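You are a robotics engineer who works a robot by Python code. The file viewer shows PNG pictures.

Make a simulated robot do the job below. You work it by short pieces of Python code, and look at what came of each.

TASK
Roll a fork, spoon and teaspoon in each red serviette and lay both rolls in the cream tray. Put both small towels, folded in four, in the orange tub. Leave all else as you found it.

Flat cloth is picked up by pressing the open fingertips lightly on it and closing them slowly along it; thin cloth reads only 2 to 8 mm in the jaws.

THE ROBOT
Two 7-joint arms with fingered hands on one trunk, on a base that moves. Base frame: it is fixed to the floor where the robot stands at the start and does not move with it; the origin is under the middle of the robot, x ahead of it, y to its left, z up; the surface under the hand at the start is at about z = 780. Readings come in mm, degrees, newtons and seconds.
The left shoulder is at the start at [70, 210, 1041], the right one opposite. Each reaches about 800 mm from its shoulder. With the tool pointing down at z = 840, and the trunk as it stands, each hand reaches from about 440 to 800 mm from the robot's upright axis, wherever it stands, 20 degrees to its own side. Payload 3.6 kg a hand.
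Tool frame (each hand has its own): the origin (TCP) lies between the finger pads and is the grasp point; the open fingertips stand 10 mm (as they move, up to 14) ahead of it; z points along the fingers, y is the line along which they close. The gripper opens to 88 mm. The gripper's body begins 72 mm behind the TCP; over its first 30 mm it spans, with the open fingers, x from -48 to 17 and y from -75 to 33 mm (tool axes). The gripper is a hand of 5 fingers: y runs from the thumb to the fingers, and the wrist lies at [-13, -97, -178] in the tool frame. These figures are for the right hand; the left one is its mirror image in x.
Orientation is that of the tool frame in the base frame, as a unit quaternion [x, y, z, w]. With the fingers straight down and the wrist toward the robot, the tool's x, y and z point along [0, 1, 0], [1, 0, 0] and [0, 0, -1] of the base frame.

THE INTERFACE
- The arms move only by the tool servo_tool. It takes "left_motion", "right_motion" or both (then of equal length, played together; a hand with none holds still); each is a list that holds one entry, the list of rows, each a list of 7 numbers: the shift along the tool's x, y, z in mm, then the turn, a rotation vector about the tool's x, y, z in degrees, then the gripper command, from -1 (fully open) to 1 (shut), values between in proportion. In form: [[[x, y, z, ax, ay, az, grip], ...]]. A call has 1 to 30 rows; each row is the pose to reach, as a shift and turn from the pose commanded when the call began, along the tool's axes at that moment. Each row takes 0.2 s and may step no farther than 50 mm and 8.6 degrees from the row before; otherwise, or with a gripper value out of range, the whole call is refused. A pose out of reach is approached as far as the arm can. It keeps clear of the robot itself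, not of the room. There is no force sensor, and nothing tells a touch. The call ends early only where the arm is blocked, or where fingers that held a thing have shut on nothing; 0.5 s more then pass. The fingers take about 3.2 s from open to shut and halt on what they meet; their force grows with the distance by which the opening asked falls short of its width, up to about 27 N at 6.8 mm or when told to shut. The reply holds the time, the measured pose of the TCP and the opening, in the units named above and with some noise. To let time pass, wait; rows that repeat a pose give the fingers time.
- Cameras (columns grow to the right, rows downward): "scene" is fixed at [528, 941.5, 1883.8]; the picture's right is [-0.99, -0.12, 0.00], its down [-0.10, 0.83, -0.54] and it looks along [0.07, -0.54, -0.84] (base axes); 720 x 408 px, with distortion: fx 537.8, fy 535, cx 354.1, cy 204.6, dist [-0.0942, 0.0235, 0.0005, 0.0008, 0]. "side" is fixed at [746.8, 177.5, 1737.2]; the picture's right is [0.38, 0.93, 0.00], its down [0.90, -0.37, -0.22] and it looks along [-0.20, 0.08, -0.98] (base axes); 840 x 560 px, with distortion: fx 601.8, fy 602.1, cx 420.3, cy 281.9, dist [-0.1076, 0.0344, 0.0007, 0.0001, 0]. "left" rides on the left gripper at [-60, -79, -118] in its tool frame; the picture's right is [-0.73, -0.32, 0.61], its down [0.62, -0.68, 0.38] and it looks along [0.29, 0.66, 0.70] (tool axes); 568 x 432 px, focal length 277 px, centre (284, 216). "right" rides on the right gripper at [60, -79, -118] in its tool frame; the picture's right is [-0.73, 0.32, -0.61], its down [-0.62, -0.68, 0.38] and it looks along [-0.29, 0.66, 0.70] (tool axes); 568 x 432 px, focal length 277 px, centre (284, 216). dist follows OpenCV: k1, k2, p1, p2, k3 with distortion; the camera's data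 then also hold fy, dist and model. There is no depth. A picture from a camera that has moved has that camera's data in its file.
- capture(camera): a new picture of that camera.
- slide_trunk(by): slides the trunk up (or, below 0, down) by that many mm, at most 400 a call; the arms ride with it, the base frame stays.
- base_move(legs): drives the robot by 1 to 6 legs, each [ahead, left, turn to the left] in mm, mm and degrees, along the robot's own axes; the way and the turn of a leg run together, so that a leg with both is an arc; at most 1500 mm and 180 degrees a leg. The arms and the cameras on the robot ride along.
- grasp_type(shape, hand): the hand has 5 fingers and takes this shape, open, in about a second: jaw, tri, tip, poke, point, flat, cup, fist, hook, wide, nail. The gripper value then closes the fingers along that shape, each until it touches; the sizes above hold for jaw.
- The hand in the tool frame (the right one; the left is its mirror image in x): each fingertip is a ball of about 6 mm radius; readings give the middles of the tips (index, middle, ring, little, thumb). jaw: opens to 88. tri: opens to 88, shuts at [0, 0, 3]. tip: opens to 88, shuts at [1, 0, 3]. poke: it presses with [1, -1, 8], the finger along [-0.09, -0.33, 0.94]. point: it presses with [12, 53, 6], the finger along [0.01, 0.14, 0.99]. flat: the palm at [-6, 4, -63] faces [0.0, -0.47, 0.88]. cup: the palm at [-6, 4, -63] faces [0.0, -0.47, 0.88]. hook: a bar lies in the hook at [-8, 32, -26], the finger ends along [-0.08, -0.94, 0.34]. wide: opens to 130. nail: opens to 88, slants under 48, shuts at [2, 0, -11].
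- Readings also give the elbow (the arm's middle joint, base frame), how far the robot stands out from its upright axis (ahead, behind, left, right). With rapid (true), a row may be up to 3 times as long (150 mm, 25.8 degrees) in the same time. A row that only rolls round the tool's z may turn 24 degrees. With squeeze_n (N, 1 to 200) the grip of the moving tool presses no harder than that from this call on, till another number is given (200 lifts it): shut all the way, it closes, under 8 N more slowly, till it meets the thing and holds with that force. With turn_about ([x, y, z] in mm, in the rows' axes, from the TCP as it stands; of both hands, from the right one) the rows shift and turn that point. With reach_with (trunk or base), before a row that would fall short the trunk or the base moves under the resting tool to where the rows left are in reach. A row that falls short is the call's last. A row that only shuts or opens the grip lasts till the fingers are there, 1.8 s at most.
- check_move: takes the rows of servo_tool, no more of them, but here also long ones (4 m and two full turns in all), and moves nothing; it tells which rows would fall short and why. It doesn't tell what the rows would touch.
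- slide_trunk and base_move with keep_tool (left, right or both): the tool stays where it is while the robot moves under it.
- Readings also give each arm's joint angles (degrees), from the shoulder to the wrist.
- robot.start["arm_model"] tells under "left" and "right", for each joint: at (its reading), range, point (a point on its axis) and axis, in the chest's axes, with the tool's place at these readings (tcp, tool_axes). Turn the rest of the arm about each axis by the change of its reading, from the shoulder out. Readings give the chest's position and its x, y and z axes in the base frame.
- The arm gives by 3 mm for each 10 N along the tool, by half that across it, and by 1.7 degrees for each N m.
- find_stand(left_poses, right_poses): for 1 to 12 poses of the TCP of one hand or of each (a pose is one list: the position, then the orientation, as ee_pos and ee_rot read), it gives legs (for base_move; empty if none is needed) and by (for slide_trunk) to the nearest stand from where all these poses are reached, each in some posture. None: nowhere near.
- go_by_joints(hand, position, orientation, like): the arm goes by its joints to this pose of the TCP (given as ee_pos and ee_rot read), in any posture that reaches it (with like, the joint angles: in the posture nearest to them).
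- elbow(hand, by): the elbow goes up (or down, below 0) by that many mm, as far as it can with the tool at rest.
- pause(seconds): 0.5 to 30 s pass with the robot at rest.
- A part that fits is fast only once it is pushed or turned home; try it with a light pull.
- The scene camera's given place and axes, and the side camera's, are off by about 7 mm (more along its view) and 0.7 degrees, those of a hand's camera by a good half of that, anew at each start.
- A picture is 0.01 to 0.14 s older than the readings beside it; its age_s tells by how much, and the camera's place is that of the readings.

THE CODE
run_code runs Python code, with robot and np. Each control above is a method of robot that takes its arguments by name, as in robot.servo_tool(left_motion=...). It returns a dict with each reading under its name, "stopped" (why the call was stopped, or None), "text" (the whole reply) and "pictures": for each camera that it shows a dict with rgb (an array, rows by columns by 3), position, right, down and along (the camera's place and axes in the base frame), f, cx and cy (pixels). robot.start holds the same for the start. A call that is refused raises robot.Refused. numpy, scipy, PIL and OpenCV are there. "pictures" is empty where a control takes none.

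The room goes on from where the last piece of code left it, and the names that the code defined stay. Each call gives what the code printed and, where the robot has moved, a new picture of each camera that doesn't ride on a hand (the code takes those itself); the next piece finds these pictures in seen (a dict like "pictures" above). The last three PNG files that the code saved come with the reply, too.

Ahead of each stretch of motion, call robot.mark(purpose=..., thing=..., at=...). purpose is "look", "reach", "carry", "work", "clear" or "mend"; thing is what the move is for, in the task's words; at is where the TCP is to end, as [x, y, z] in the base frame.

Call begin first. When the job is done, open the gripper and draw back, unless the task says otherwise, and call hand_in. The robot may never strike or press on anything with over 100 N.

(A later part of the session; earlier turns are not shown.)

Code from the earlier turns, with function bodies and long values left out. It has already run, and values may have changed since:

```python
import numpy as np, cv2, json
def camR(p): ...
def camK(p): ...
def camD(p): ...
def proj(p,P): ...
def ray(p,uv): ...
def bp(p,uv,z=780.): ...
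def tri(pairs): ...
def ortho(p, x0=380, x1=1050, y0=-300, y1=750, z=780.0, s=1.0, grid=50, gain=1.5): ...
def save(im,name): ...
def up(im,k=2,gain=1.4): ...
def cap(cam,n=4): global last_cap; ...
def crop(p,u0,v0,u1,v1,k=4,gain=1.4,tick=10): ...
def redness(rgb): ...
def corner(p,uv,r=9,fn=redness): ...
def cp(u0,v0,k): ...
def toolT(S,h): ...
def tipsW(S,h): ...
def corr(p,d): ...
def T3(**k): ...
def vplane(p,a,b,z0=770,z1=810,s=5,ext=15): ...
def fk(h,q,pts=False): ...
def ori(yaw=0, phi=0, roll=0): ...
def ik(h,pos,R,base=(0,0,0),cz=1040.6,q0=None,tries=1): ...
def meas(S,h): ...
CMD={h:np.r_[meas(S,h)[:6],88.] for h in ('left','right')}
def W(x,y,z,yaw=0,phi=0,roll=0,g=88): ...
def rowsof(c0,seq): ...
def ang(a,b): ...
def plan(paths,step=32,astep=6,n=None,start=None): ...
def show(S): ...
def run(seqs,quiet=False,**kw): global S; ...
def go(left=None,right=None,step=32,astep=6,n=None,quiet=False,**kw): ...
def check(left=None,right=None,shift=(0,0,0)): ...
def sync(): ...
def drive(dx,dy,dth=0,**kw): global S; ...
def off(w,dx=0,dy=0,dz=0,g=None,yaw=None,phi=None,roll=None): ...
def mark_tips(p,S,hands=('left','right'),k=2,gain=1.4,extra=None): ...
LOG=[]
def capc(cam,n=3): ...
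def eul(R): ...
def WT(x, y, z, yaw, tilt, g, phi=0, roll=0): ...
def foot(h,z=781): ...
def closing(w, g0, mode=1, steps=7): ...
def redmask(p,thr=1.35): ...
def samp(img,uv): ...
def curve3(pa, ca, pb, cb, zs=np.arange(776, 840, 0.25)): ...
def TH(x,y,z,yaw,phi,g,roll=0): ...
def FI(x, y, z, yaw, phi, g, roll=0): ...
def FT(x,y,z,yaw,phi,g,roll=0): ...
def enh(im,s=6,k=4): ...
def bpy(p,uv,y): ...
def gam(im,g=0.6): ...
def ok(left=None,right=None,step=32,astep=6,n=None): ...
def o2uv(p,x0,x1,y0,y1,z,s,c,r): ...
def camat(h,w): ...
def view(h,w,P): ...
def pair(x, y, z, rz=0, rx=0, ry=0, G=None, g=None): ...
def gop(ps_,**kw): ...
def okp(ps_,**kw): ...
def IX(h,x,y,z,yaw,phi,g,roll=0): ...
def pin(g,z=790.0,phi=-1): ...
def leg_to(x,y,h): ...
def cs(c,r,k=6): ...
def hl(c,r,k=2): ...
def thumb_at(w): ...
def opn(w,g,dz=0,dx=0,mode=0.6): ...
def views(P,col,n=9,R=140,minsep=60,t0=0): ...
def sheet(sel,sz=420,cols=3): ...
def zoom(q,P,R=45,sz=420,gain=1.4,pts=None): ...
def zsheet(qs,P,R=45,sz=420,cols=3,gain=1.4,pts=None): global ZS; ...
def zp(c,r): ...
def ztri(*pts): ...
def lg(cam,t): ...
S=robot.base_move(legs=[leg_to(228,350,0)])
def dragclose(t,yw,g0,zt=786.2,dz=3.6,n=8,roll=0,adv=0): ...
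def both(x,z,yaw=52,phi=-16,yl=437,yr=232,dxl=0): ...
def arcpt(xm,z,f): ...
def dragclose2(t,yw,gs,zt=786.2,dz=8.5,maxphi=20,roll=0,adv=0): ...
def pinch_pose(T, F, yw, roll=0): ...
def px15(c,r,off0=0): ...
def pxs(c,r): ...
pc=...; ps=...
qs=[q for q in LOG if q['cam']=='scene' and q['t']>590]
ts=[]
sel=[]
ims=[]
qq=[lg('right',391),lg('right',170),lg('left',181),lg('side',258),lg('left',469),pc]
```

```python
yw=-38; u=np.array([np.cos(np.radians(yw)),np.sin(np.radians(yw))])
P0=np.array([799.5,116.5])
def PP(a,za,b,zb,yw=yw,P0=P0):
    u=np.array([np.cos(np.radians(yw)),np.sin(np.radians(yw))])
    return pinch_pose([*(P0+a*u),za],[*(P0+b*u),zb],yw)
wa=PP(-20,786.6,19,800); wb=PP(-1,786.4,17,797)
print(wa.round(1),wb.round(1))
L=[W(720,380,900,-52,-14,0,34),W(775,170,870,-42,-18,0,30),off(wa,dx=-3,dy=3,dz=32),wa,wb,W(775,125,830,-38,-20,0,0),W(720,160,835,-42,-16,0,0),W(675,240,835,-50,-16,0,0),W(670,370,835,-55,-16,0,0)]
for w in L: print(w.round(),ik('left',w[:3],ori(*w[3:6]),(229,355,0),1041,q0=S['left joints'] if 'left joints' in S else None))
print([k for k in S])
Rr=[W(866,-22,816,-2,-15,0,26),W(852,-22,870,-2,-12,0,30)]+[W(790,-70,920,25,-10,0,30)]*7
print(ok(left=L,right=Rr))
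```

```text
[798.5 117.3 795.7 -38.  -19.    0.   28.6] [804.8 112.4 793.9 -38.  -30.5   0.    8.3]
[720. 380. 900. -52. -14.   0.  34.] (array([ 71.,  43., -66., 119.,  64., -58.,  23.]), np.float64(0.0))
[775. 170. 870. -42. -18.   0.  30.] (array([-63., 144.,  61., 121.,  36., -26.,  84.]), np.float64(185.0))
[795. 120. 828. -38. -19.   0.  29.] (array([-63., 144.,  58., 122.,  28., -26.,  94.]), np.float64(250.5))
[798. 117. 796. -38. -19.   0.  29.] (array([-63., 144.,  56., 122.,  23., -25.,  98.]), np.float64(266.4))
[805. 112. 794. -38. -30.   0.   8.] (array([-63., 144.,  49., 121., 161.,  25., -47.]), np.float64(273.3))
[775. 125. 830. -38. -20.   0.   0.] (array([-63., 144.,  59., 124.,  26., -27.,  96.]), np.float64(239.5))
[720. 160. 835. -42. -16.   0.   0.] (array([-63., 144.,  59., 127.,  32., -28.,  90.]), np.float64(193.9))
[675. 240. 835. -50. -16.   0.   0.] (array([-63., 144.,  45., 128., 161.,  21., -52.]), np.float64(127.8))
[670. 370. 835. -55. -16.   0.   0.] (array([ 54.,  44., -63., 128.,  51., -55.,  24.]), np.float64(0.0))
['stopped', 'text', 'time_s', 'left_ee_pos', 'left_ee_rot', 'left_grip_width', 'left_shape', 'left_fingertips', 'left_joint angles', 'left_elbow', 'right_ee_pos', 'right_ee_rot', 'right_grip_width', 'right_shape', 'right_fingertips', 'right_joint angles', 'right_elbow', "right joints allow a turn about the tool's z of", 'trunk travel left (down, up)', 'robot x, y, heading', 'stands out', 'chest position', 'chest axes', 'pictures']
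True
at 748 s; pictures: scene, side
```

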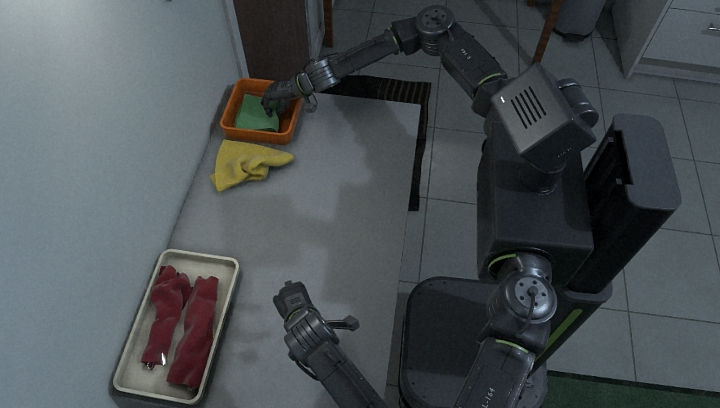

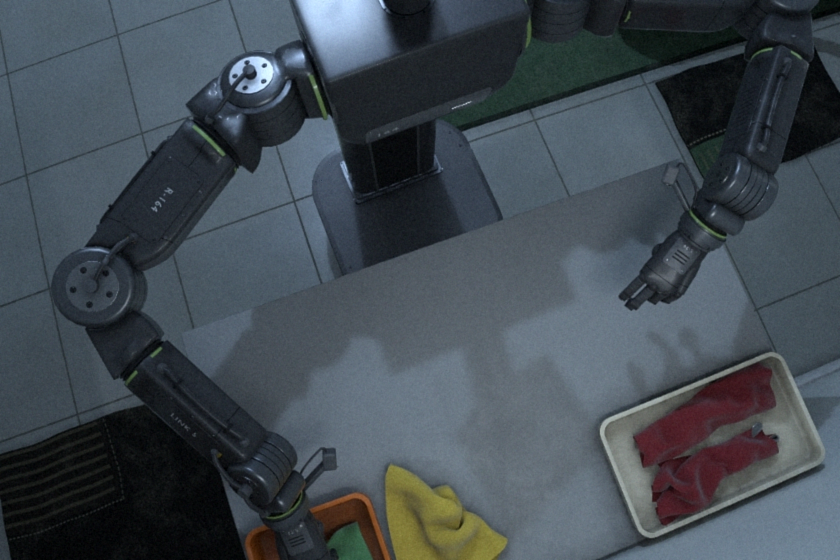

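```python
q=S['left_joint angles']
for w in L:
    q,e=ik('left',w[:3],ori(*w[3:6]),(229,355,0),1041,q0=q); print(w[:3].round(),q,e)
robot.mark(purpose='clear',thing='green towel in the orange tub',at=[852,-22,870])
w=CMD['right'].copy()
run({'right':np.array([off(w,dz=-2,g=14),off(w,dz=-3,g=24),off(w,dx=-2,dz=0,g=28)])},quiet=True,squeeze_n=12)
robot.mark(purpose='reach',thing='yellow towel, its rolled corner',at=list(wa[:3]))
Lp=[W(700,480,890,-58,-11,0,38),W(720,380,900,-52,-14,0,34),W(772,175,875,-42,-18,0,30),off(wa,dx=-6,dy=6,dz=36)]
Rp=[W(858,-22,845,-2,-14,0,28),W(845,-26,888,0,-12,0,30),W(790,-60,915,20,-10,0,30),W(770,-66,918,26,-10,0,30)]
if ok(left=Lp,right=Rp,step=[30,38,42,25]):
    go(left=Lp,right=Rp,step=[30,38,42,25])
    ps=capc('side'); pc=capc('scene'); pr=capc('right'); pl=capc('left')
    save(np.hstack([up(pr['rgb'],1.5,1.3),up(pl['rgb'],1.5,1.3)]),'c.png')
    save(crop(pc,200,50,330,200,6,1.3),'b.png')
```

```text
[720. 380. 900.] [ 92.  46. -91. 119.  67. -43.  32.] 0.0
[775. 170. 870.] [ 86.   5. -92.  87.  43. -50.  58.] 0.0
[795. 120. 828.] [ 78.  -7. -89.  70.  34. -49.  57.] 0.0
[798. 117. 796.] [ 72.  -8. -87.  66.  29. -47.  55.] 0.0
[805. 112. 794.] [ 64.  -6. -83.  69.   7. -42.  63.] 0.0
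[775. 125. 830.] [ 70.  -5. -80.  78.  25. -56.  53.] 0.0
[720. 160. 835.] [ 78.   4. -89.  95.  34. -59.  61.] 0.0
[675. 240. 835.] [ 84.  21. -95. 116.  35. -53.  63.] 0.0
[670. 370. 835.] [ 73.  48. -84. 128.  49. -45.  36.] 0.0
 left: [793.7, 123.4, 831.5, -37.9, -18.9, 0.1, 31.1] err [1.2, 0.1, -0.2, 0.1, 0.1, 0.1] j [81, -5, -92, 73, 35, -48, 61]
 right: [769.6, -65.5, 917.9, 26.0, -10.2, -0.0, 31.5] err [-0.4, 0.5, -0.1, 0.0, -0.2, -0.0] j [114, 81, -110, 93, 108, -47, -20]
 t 753.1 base [229.1, 355.0, -0.1] chest z 1042.1 stopped: None
at 753 s; pictures: scene, side, c.png, b.png
```

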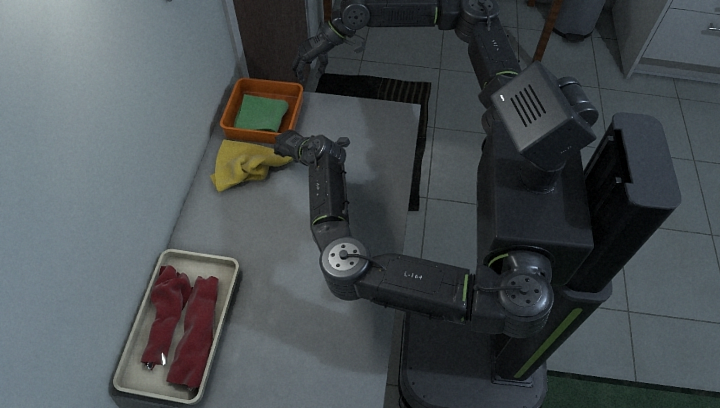

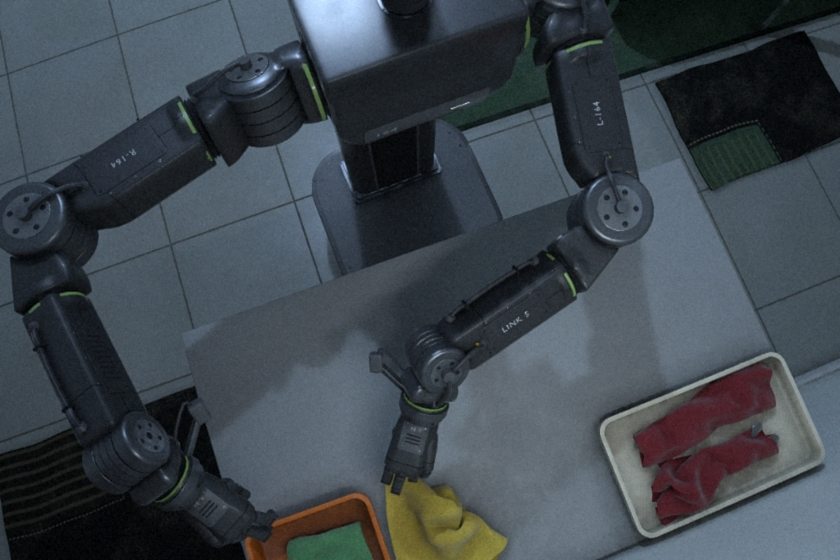

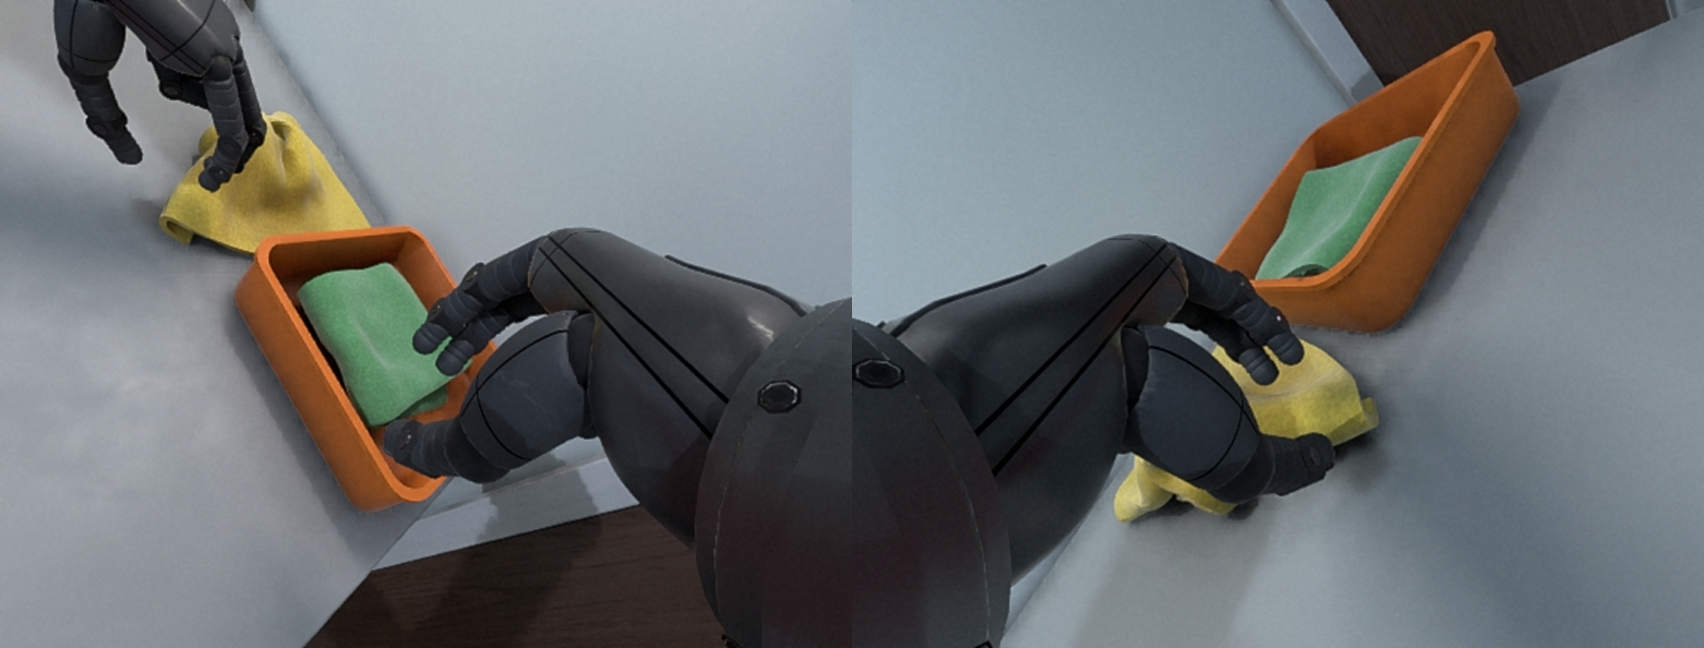

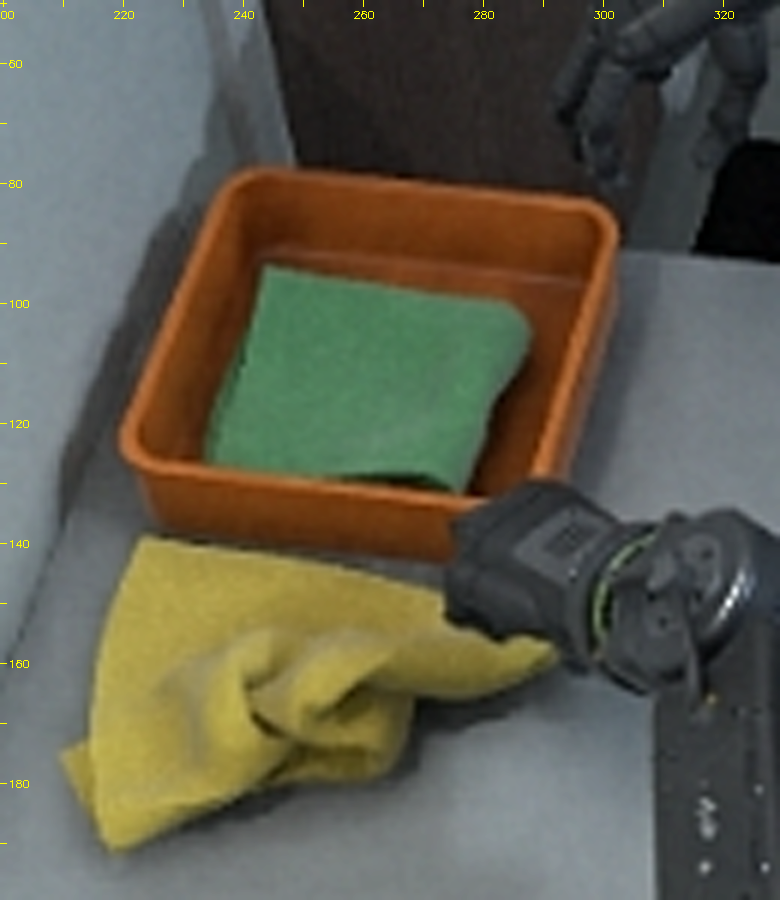

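```python
save(zsheet([pr,pl,pc,ps],[905,-30,795],R=100,sz=620,cols=2),'a.png')
save(zsheet([pr,pl,lg('right',391)],[803,104,792],R=35,sz=500,cols=3),'b.png')
```

```text
at 753 s; pictures: a.png, b.png
```

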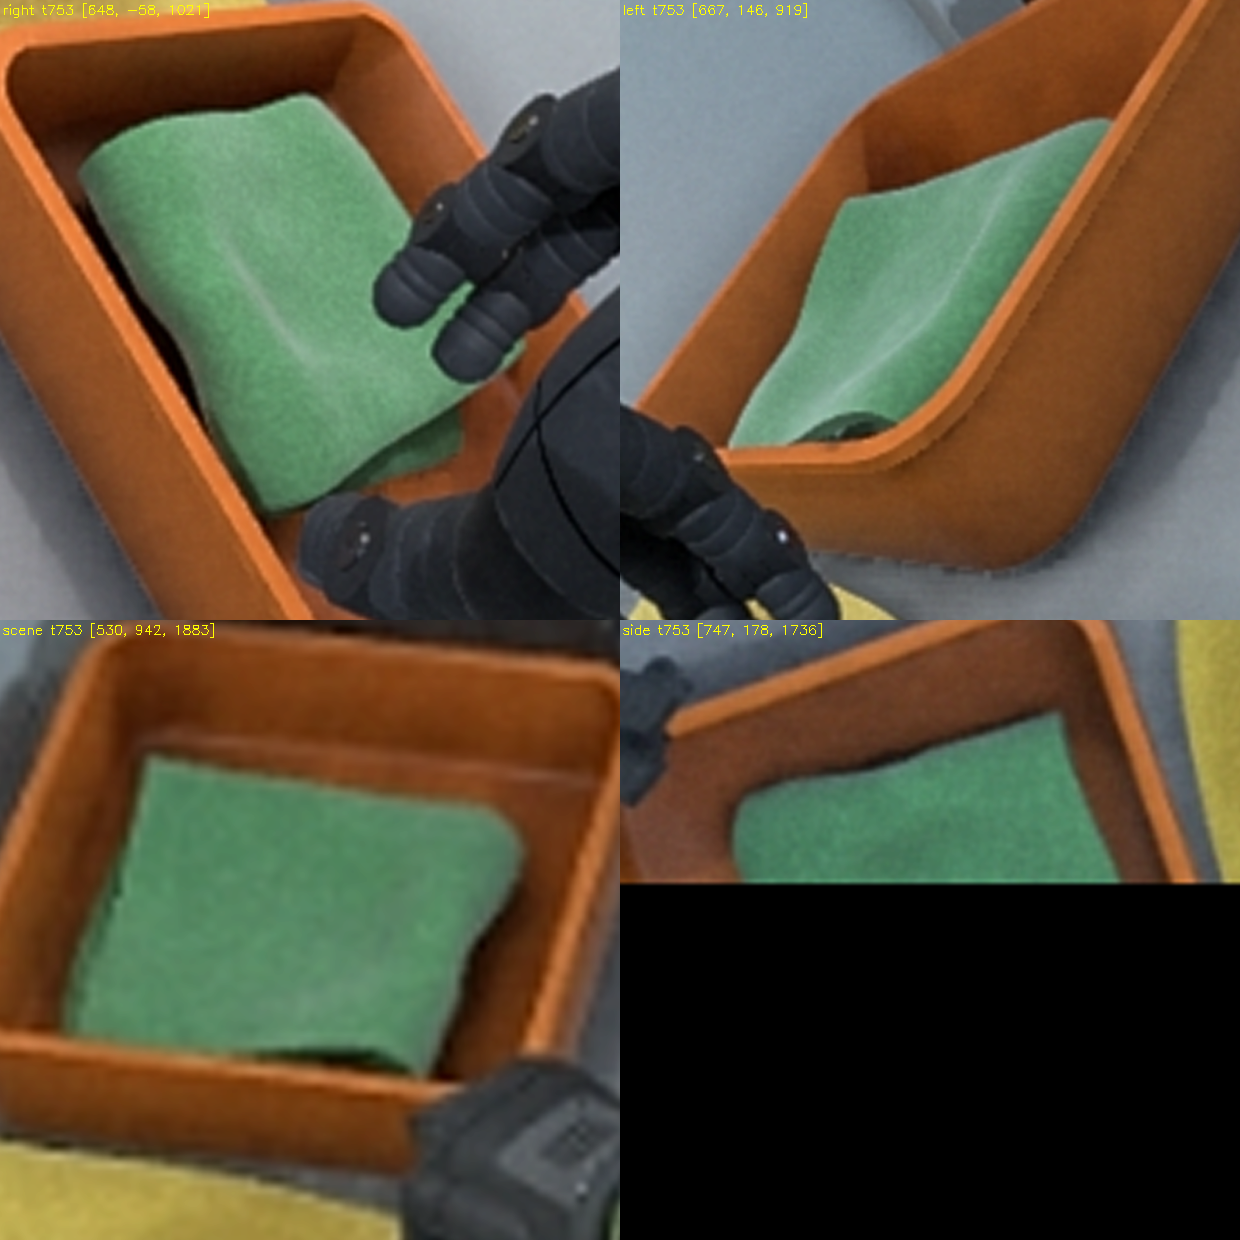

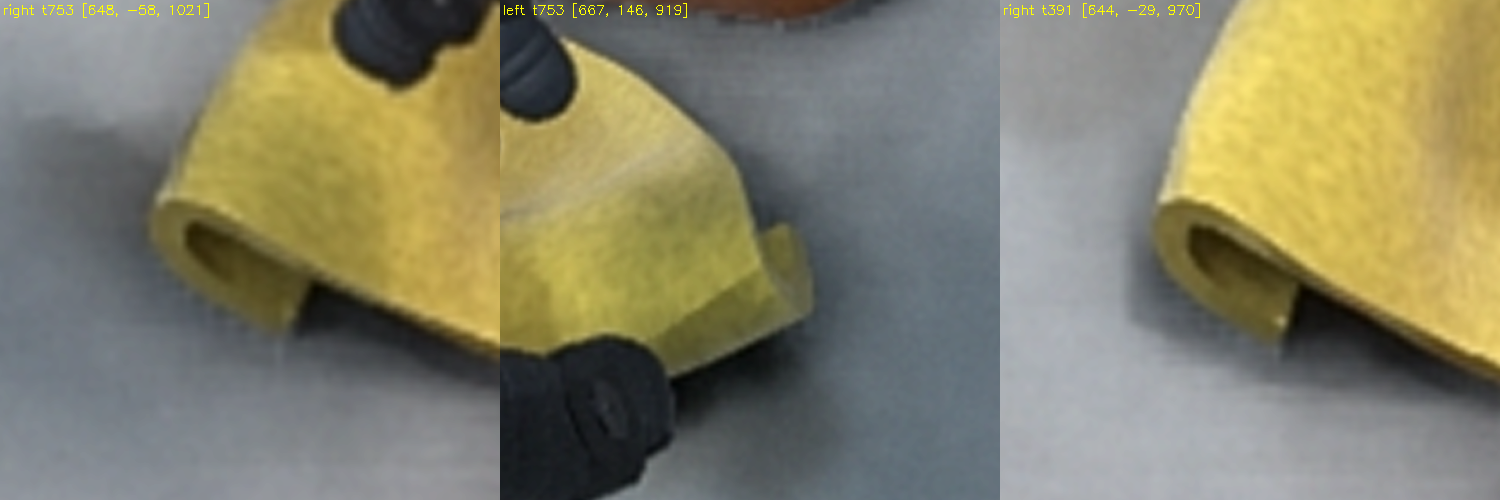

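```python
print('E',ztri((280,335),(793,226),(1278,345)))
print('top',ztri((170,200),(762,265),(1175,198)))
im=zsheet([pr,pl,pc,ps],[905,-30,795],R=100,sz=620,cols=2)
print('top far -y corner',ztri((526,352),(845,200),(148,756)))
print('bottom corner',[bp(*zp(461,455),z)[0].round() for z in (785,789)])
print('spine +y',ztri((80,172),(1060,712),(425,1075)))
print('spine -y',ztri((265,515),(740,800),(520,850)))
print('far +y',[bp(*zp(310,95),z)[0].round() for z in (795,802)],[bp(*zp(65,1030),z)[0].round() for z in (795,802)])
save(ortho(pc,790,1010,-140,80,798,4,grid=20,gain=1.2),'a.png')
```

```text
E (array([806.3,  95.6, 782.7]), array([0.3, 0.7, 0.6]))
top (array([791.8, 107.9, 798.9]), array([0.2, 0.4, 0.7]))
top far -y corner (array([967.6, -81.4, 816.7]), array([2. , 2. , 0.1]))
bottom corner [array([941., -99., 785.]), array([936., -98., 789.])]
spine +y (array([853.2,  34.9, 800. ]), array([2.6, 2.6, 2.6]))
spine -y (array([843.7, -73.9, 794.2]), array([0.4, 0.8, 0.7]))
far +y [array([972.,  43., 795.]), array([962.,  39., 802.])] [array([974.,  21., 795.]), array([971.,  27., 802.])]
at 753 s; pictures: a.png
```

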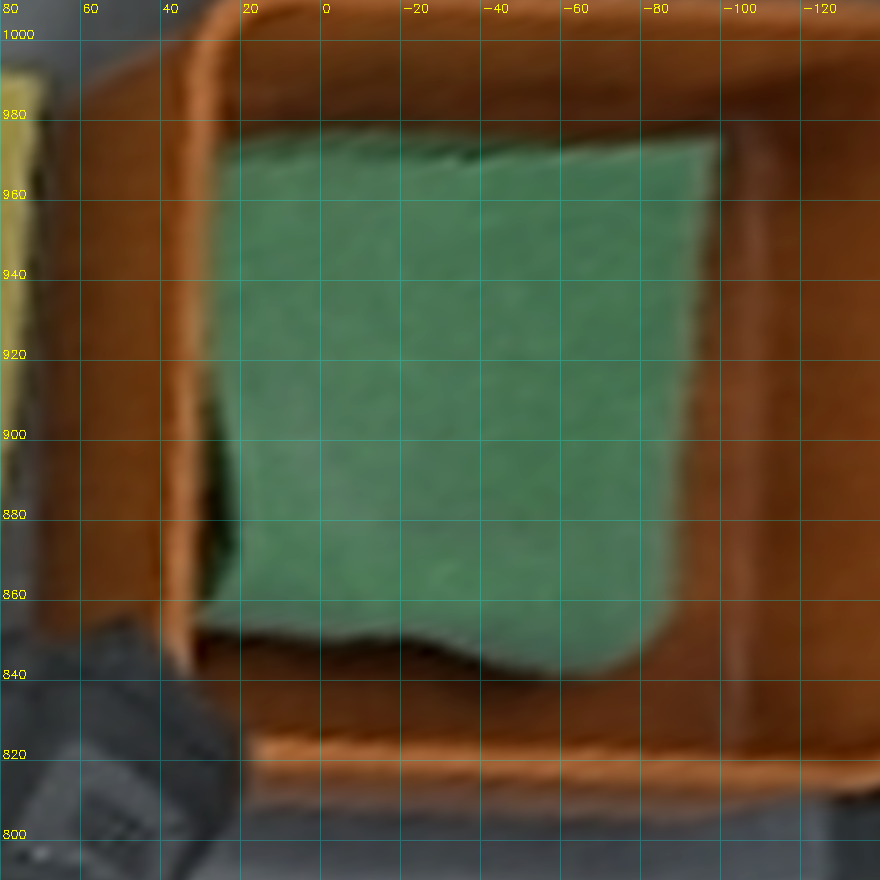

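```python
P0=np.array([798.5,116.0])
wa=PP(-20,786.8,17,801,P0=P0)
seq=[PP(a,786.4,b,zb,P0=P0) for a,b,zb in [(-15,18,799),(-10,18,798),(-5,18,797.5),(-1,17,797)]]
wl=off(seq[-1],g=0,dz=0.8)
go(left=[off(wa,dx=-2,dy=2,dz=12),wa],step=[14,7],quiet=True,squeeze_n=12)
run({'left':np.array(seq+[wl,wl])},squeeze_n=12)
pr=capc('right'); pl=capc('left')
save(zsheet([pr,pl],[803,108,792],R=45,sz=600,cols=2),'b.png')
```

```text
left: [804.8, 112.1, 794.4, -37.9, -30.4, 0.1, 9.5] err [1.0, 0.2, -0.3, 0.1, 0.1, 0.1] j [71, -5, -92, 71, 9, -41, 74]
 right: [769.6, -65.5, 918.0, 26.0, -10.2, -0.0, 31.5] err [-0.4, 0.5, 0.0, 0.0, -0.2, -0.0] j [114, 81, -110, 93, 108, -48, -20]
 t 756.3 base [229.1, 355.0, -0.1] chest z 1041.0 stopped: None
at 756 s; pictures: scene, side, b.png
```

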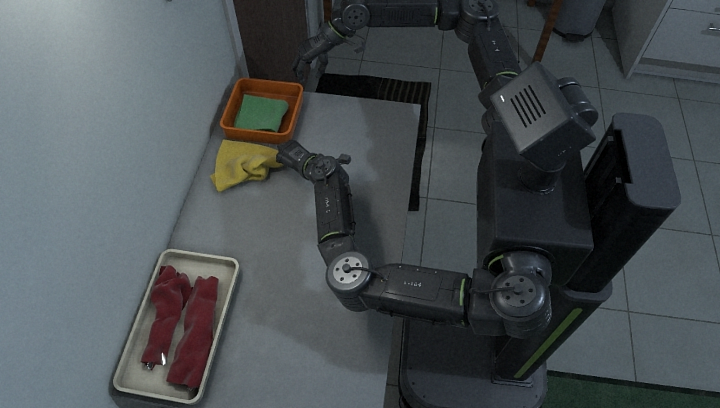

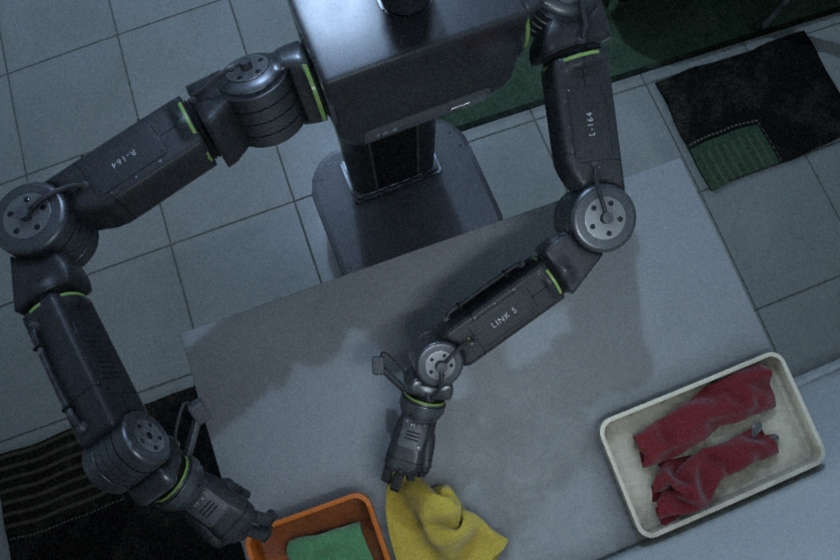

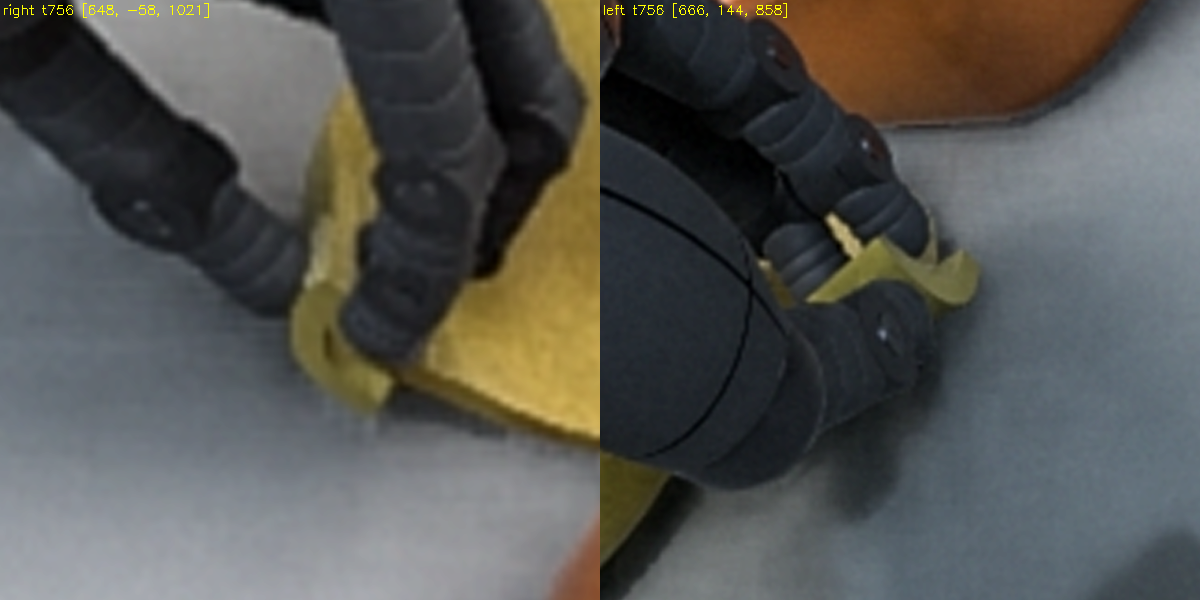

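```python
Lp=[W(780,122,822,-38,-22,0,0),W(722,158,828,-42,-16,0,0),W(676,240,828,-50,-16,0,0),W(668,365,828,-55,-16,0,0)]
Rp=[W(770,-66,918,26,-10,0,30),W(768,-62,918,28,-10,0,30),W(760,-40,915,38,-10,0,30),W(745,20,905,52,-10,0,30)]
robot.mark(purpose='carry',thing='yellow towel, drawn out to the free middle of the table',at=[668,365,828])
st=[14,22,28,28]
if ok(left=Lp,right=Rp,step=st):
    go(left=Lp,right=Rp,step=st)
    ps=capc('side'); pc=capc('scene'); pr=capc('right'); pl=capc('left')
    save(np.hstack([up(pr['rgb'],1.5,1.3),up(pl['rgb'],1.5,1.3)]),'c.png')
    save(np.hstack([ortho(ps,620,1000,40,440,785,2.0,grid=20,gain=1.3),ortho(pc,620,1000,40,440,785,2.0,grid=20,gain=1.2)]),'b.png')
```

```text
left: [669.3, 365.6, 828.3, -55.0, -16.1, 0.2, 5.8] err [1.3, 0.6, 0.3, -0.0, -0.1, 0.2] j [87, 48, -100, 128, 44, -37, 46]
 right: [744.8, 20.8, 904.8, 51.9, -9.8, -0.0, 31.5] err [-0.2, 0.8, -0.2, -0.1, 0.2, -0.0] j [108, 77, -106, 96, 124, -53, -43]
 t 760.1 base [229.1, 355.0, -0.2] chest z 1038.8 stopped: None
at 762 s; pictures: scene, side, c.png, b.png
```

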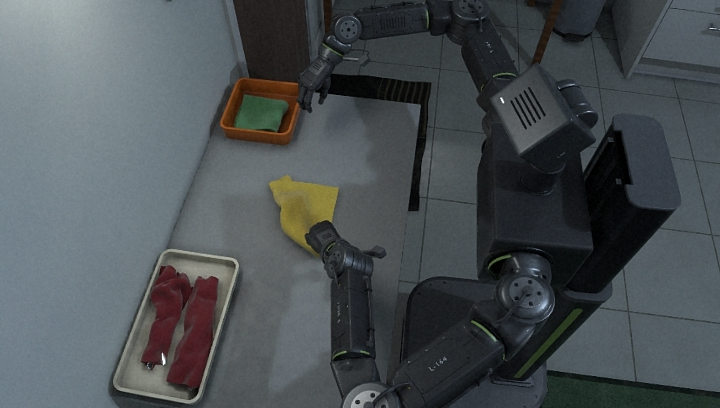

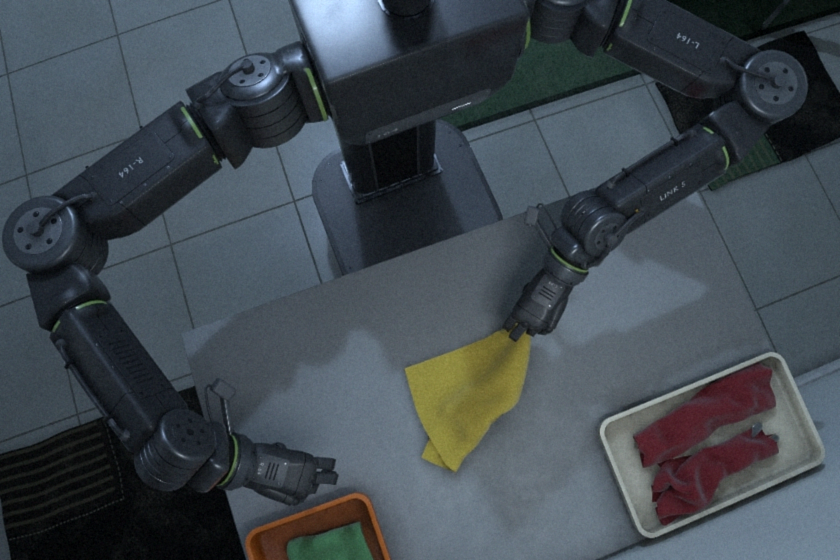

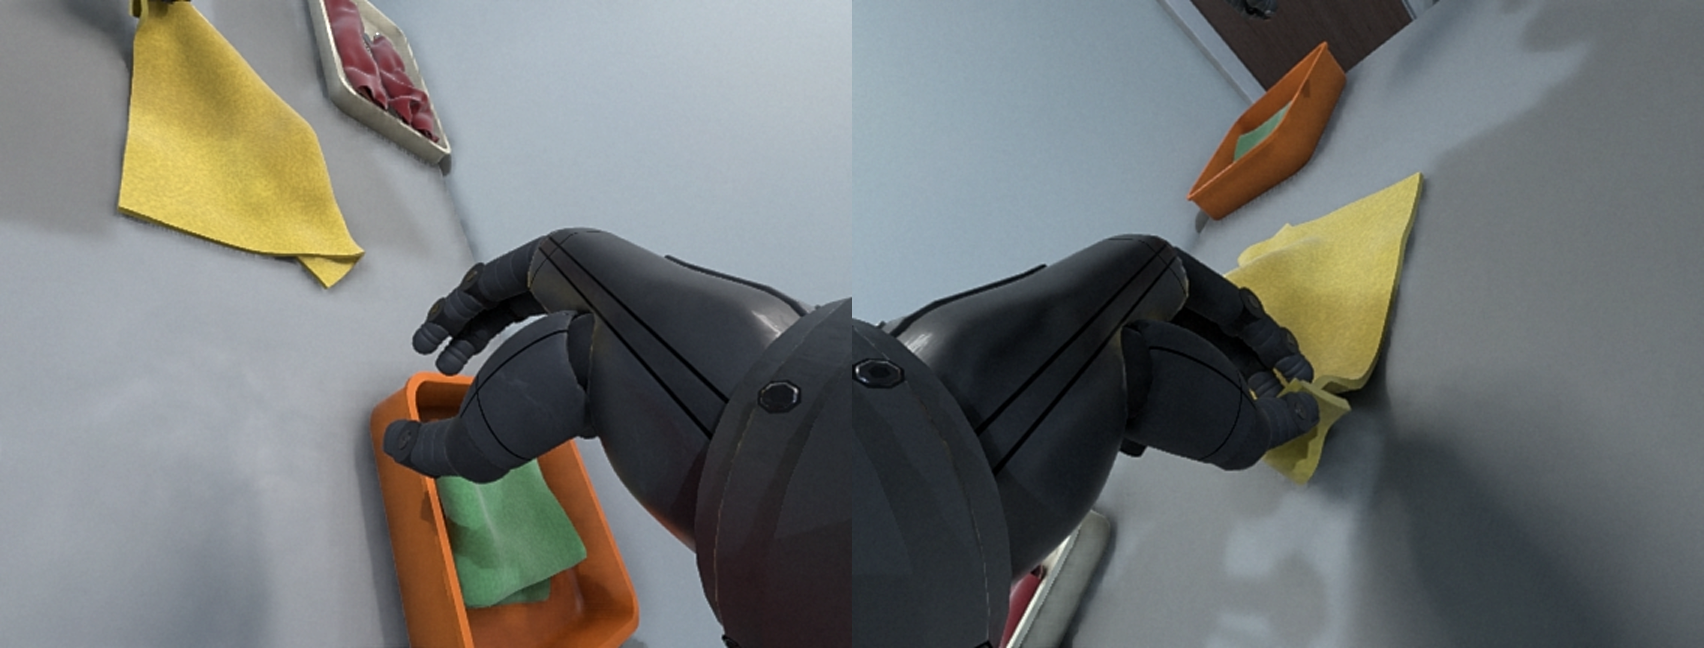

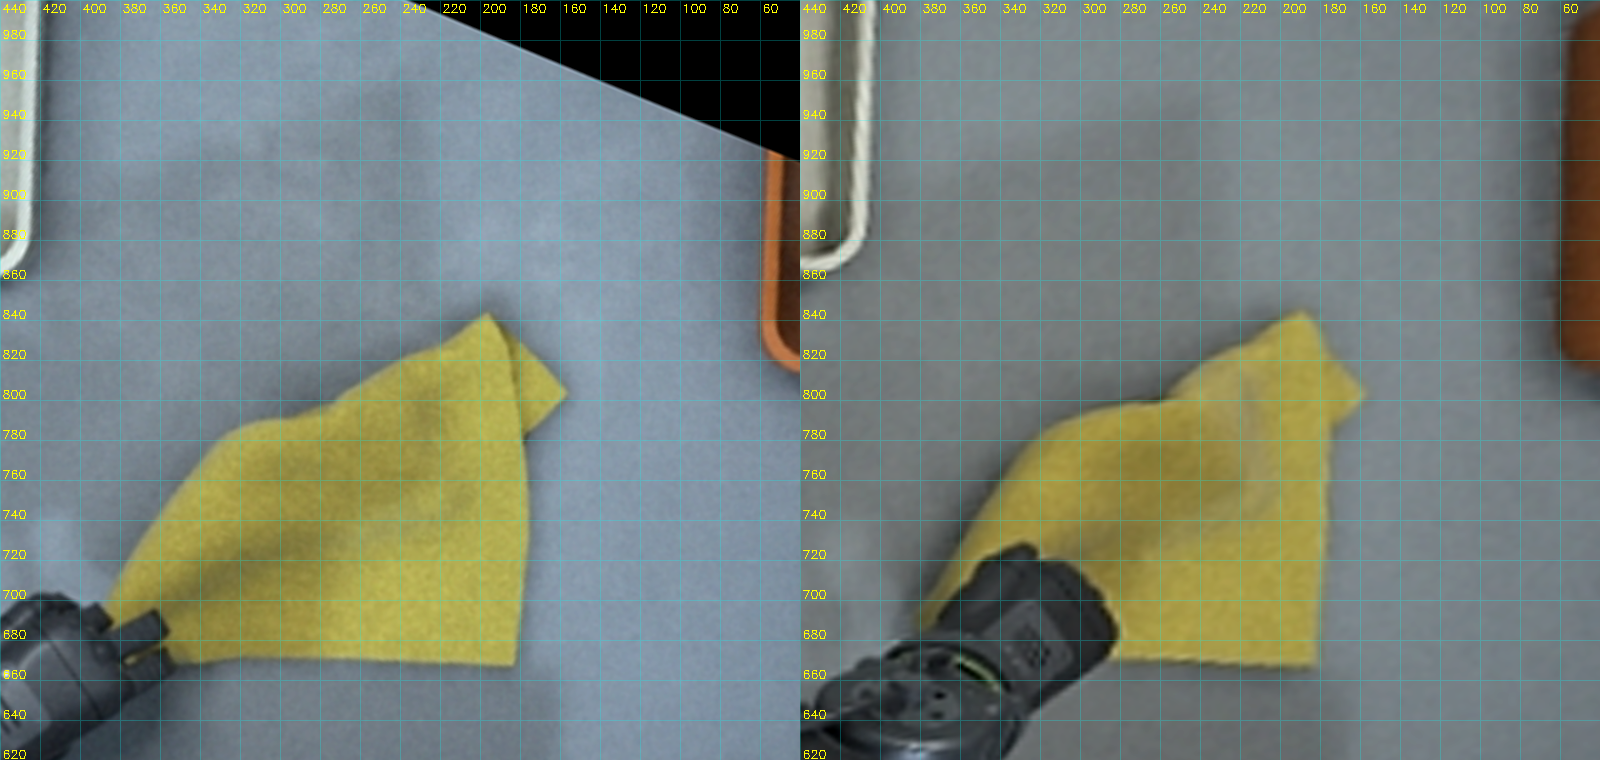

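```python
save(np.hstack([crop(pl,240,220,360,340,6,1.5),crop(pr,60,0,180,120,6,1.3)]),'a.png')
save(zsheet([ps,pr,pl],[667,183,783],R=30,sz=450,cols=3),'b.png')
```

```text
at 762 s; pictures: a.png, b.png
```

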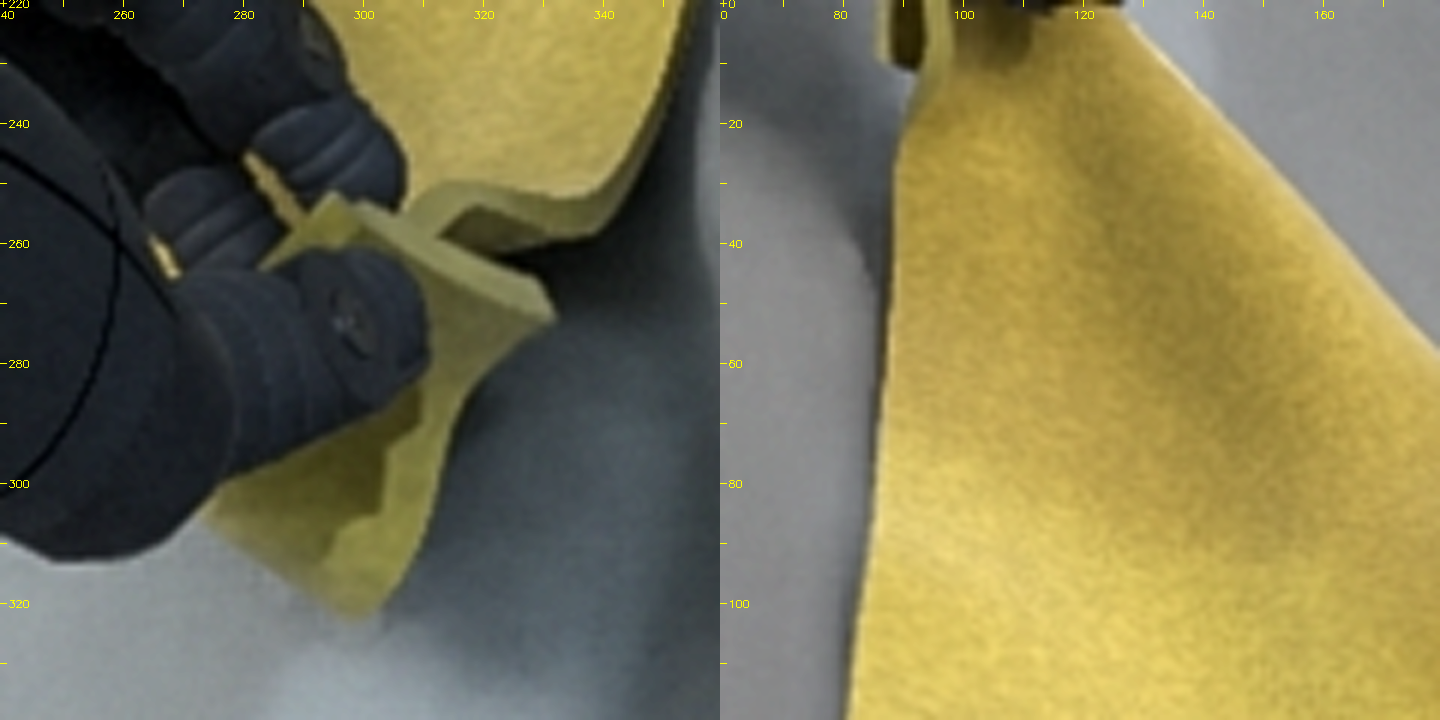

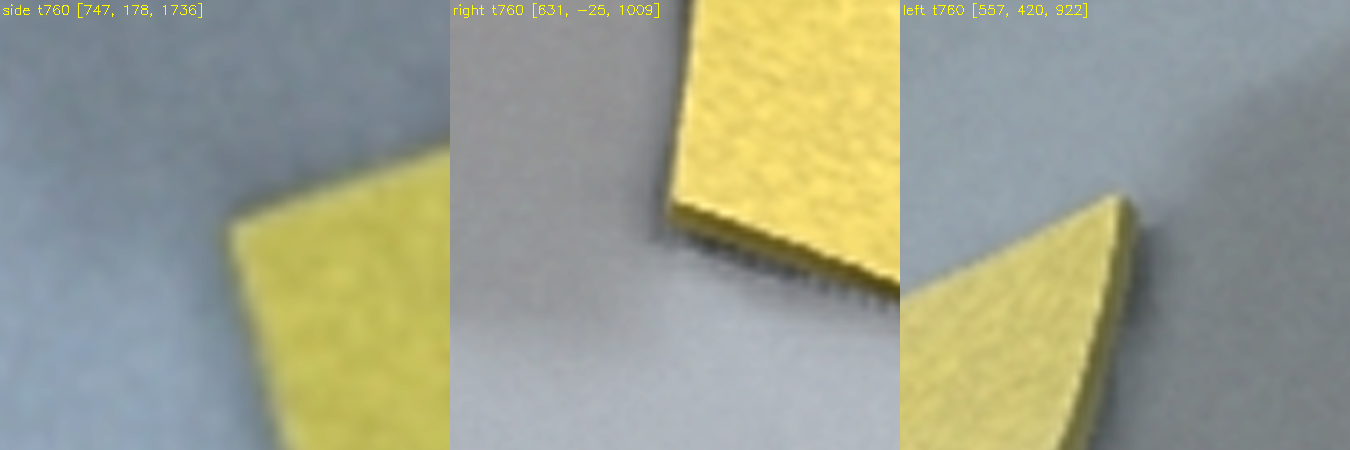

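```python
F=ztri((230,226),(671,201),(1120,196)); print(F)
F=F[0][:2]; yw=45; u=np.array([np.cos(np.radians(yw)),np.sin(np.radians(yw))])
t=F-7*u
w0=TH(*t,786.2,yw,-np.degrees(np.arcsin(3.6/42.3)),30)
Rp=[W(705,120,865,48,-8,0,30),off(w0,dx=2,dy=-6,dz=24),off(w0,dz=6),w0]
cl=dragclose(t,yw,30,adv=4)
print(w0.round(1),cl[-1].round(1))
if ok(right=Rp+[cl[-1]],step=[30,24,12,6,6]):
    robot.mark(purpose='reach',thing='yellow towel, its second corner',at=list(cl[-1][:3]))
    go(right=Rp,step=[30,24,12,6],quiet=True,squeeze_n=12)
    run({'right':np.array(cl+[cl[-1]])},squeeze_n=12)
    pr=capc('right'); pl=capc('left')
    save(zsheet([pr,pl],[673,189,790],R=45,sz=600,cols=2),'b.png')
```

```text
(array([666.4, 183.2, 787. ]), array([1.5, 0.5, 1. ]))
[676.3 193.1 790.5  45.   -4.9   0.   30. ] [668.3 185.1 789.8  45.  -10.2   0.    0. ]
 left: [669.1, 365.4, 828.1, -55.0, -16.1, 0.2, 5.8] err [1.1, 0.4, 0.1, -0.0, -0.1, 0.2] j [86, 48, -100, 128, 44, -37, 47]
 right: [668.2, 186.9, 790.6, 44.9, -10.1, 0.3, 6.3] err [-0.1, 1.8, 0.8, -0.1, 0.2, 0.3] j [96, 70, -116, 129, 54, -29, 32]
 t 770.2 base [229.1, 355.0, -0.2] chest z 1041.3 stopped: None
at 770 s; pictures: scene, side, b.png
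```

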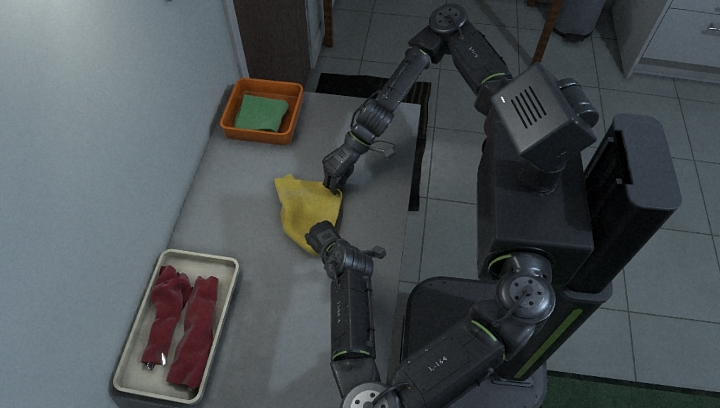

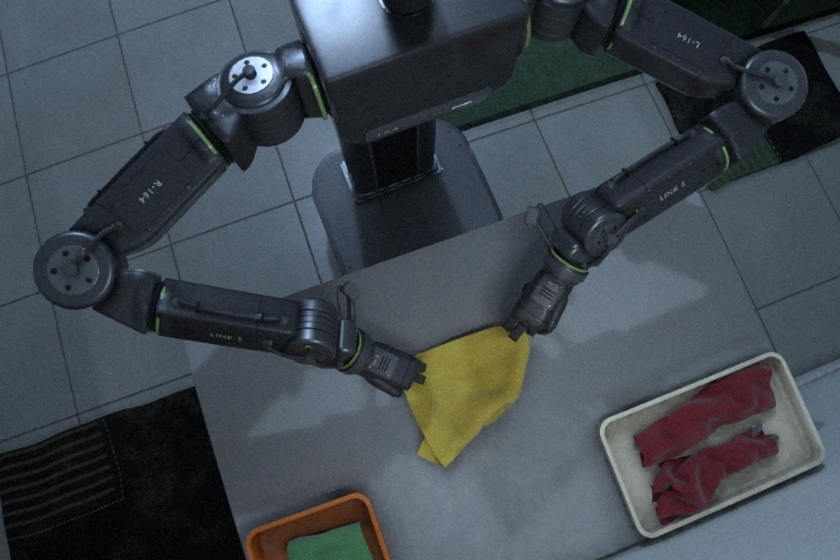

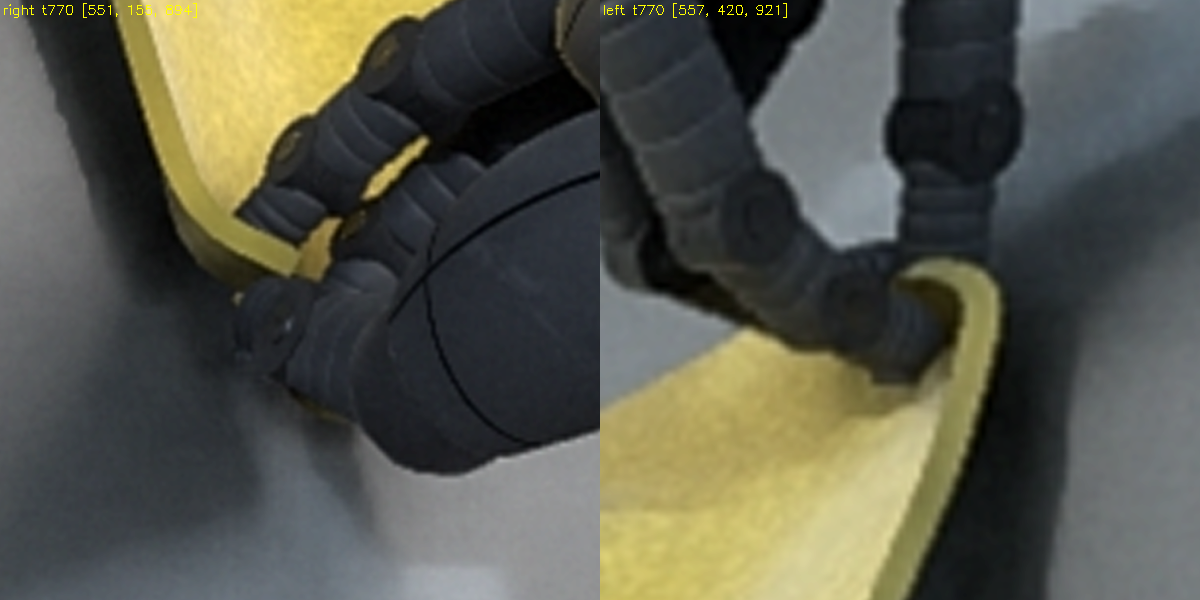

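```python
Lp=[W(670,369,845,-54,-16,0,0),W(672,378,915,-52,-16,0,0),W(668,382,1025,-52,-16,0,0)]
Rp=[W(670,191,825,47,-13,0,0),W(672,200,915,52,-16,0,0),W(668,202,1025,52,-16,0,0)]
robot.mark(purpose='work',thing='yellow towel, hung open by two corners for the first fold',at=[668,202,1025])
st=[14,26,28]
if ok(left=Lp,right=Rp,step=st):
    go(left=Lp,right=Rp,step=st)
    ps=capc('side'); pc=capc('scene'); pr=capc('right'); pl=capc('left')
    save(np.hstack([up(pr['rgb'],1.5,1.3),up(pl['rgb'],1.5,1.3)]),'c.png')
    save(crop(pc,250,110,400,280,5,1.3),'b.png')
```

```text
left: [668.4, 382.8, 1024.7, -52.2, -15.9, -0.1, 5.8] err [0.4, 0.8, -0.3, -0.2, 0.1, -0.1] j [113, 50, -89, 126, 87, -49, 34]
 right: [667.5, 203.7, 1024.8, 52.1, -15.8, -0.0, 0.7] err [-0.5, 1.7, -0.2, 0.1, 0.2, -0.0] j [126, 70, -104, 126, 107, -47, 6]
 t 773.0 base [229.1, 355.0, -0.1] chest z 1040.9 stopped: None
at 775 s; pictures: scene, side, c.png, b.png
```

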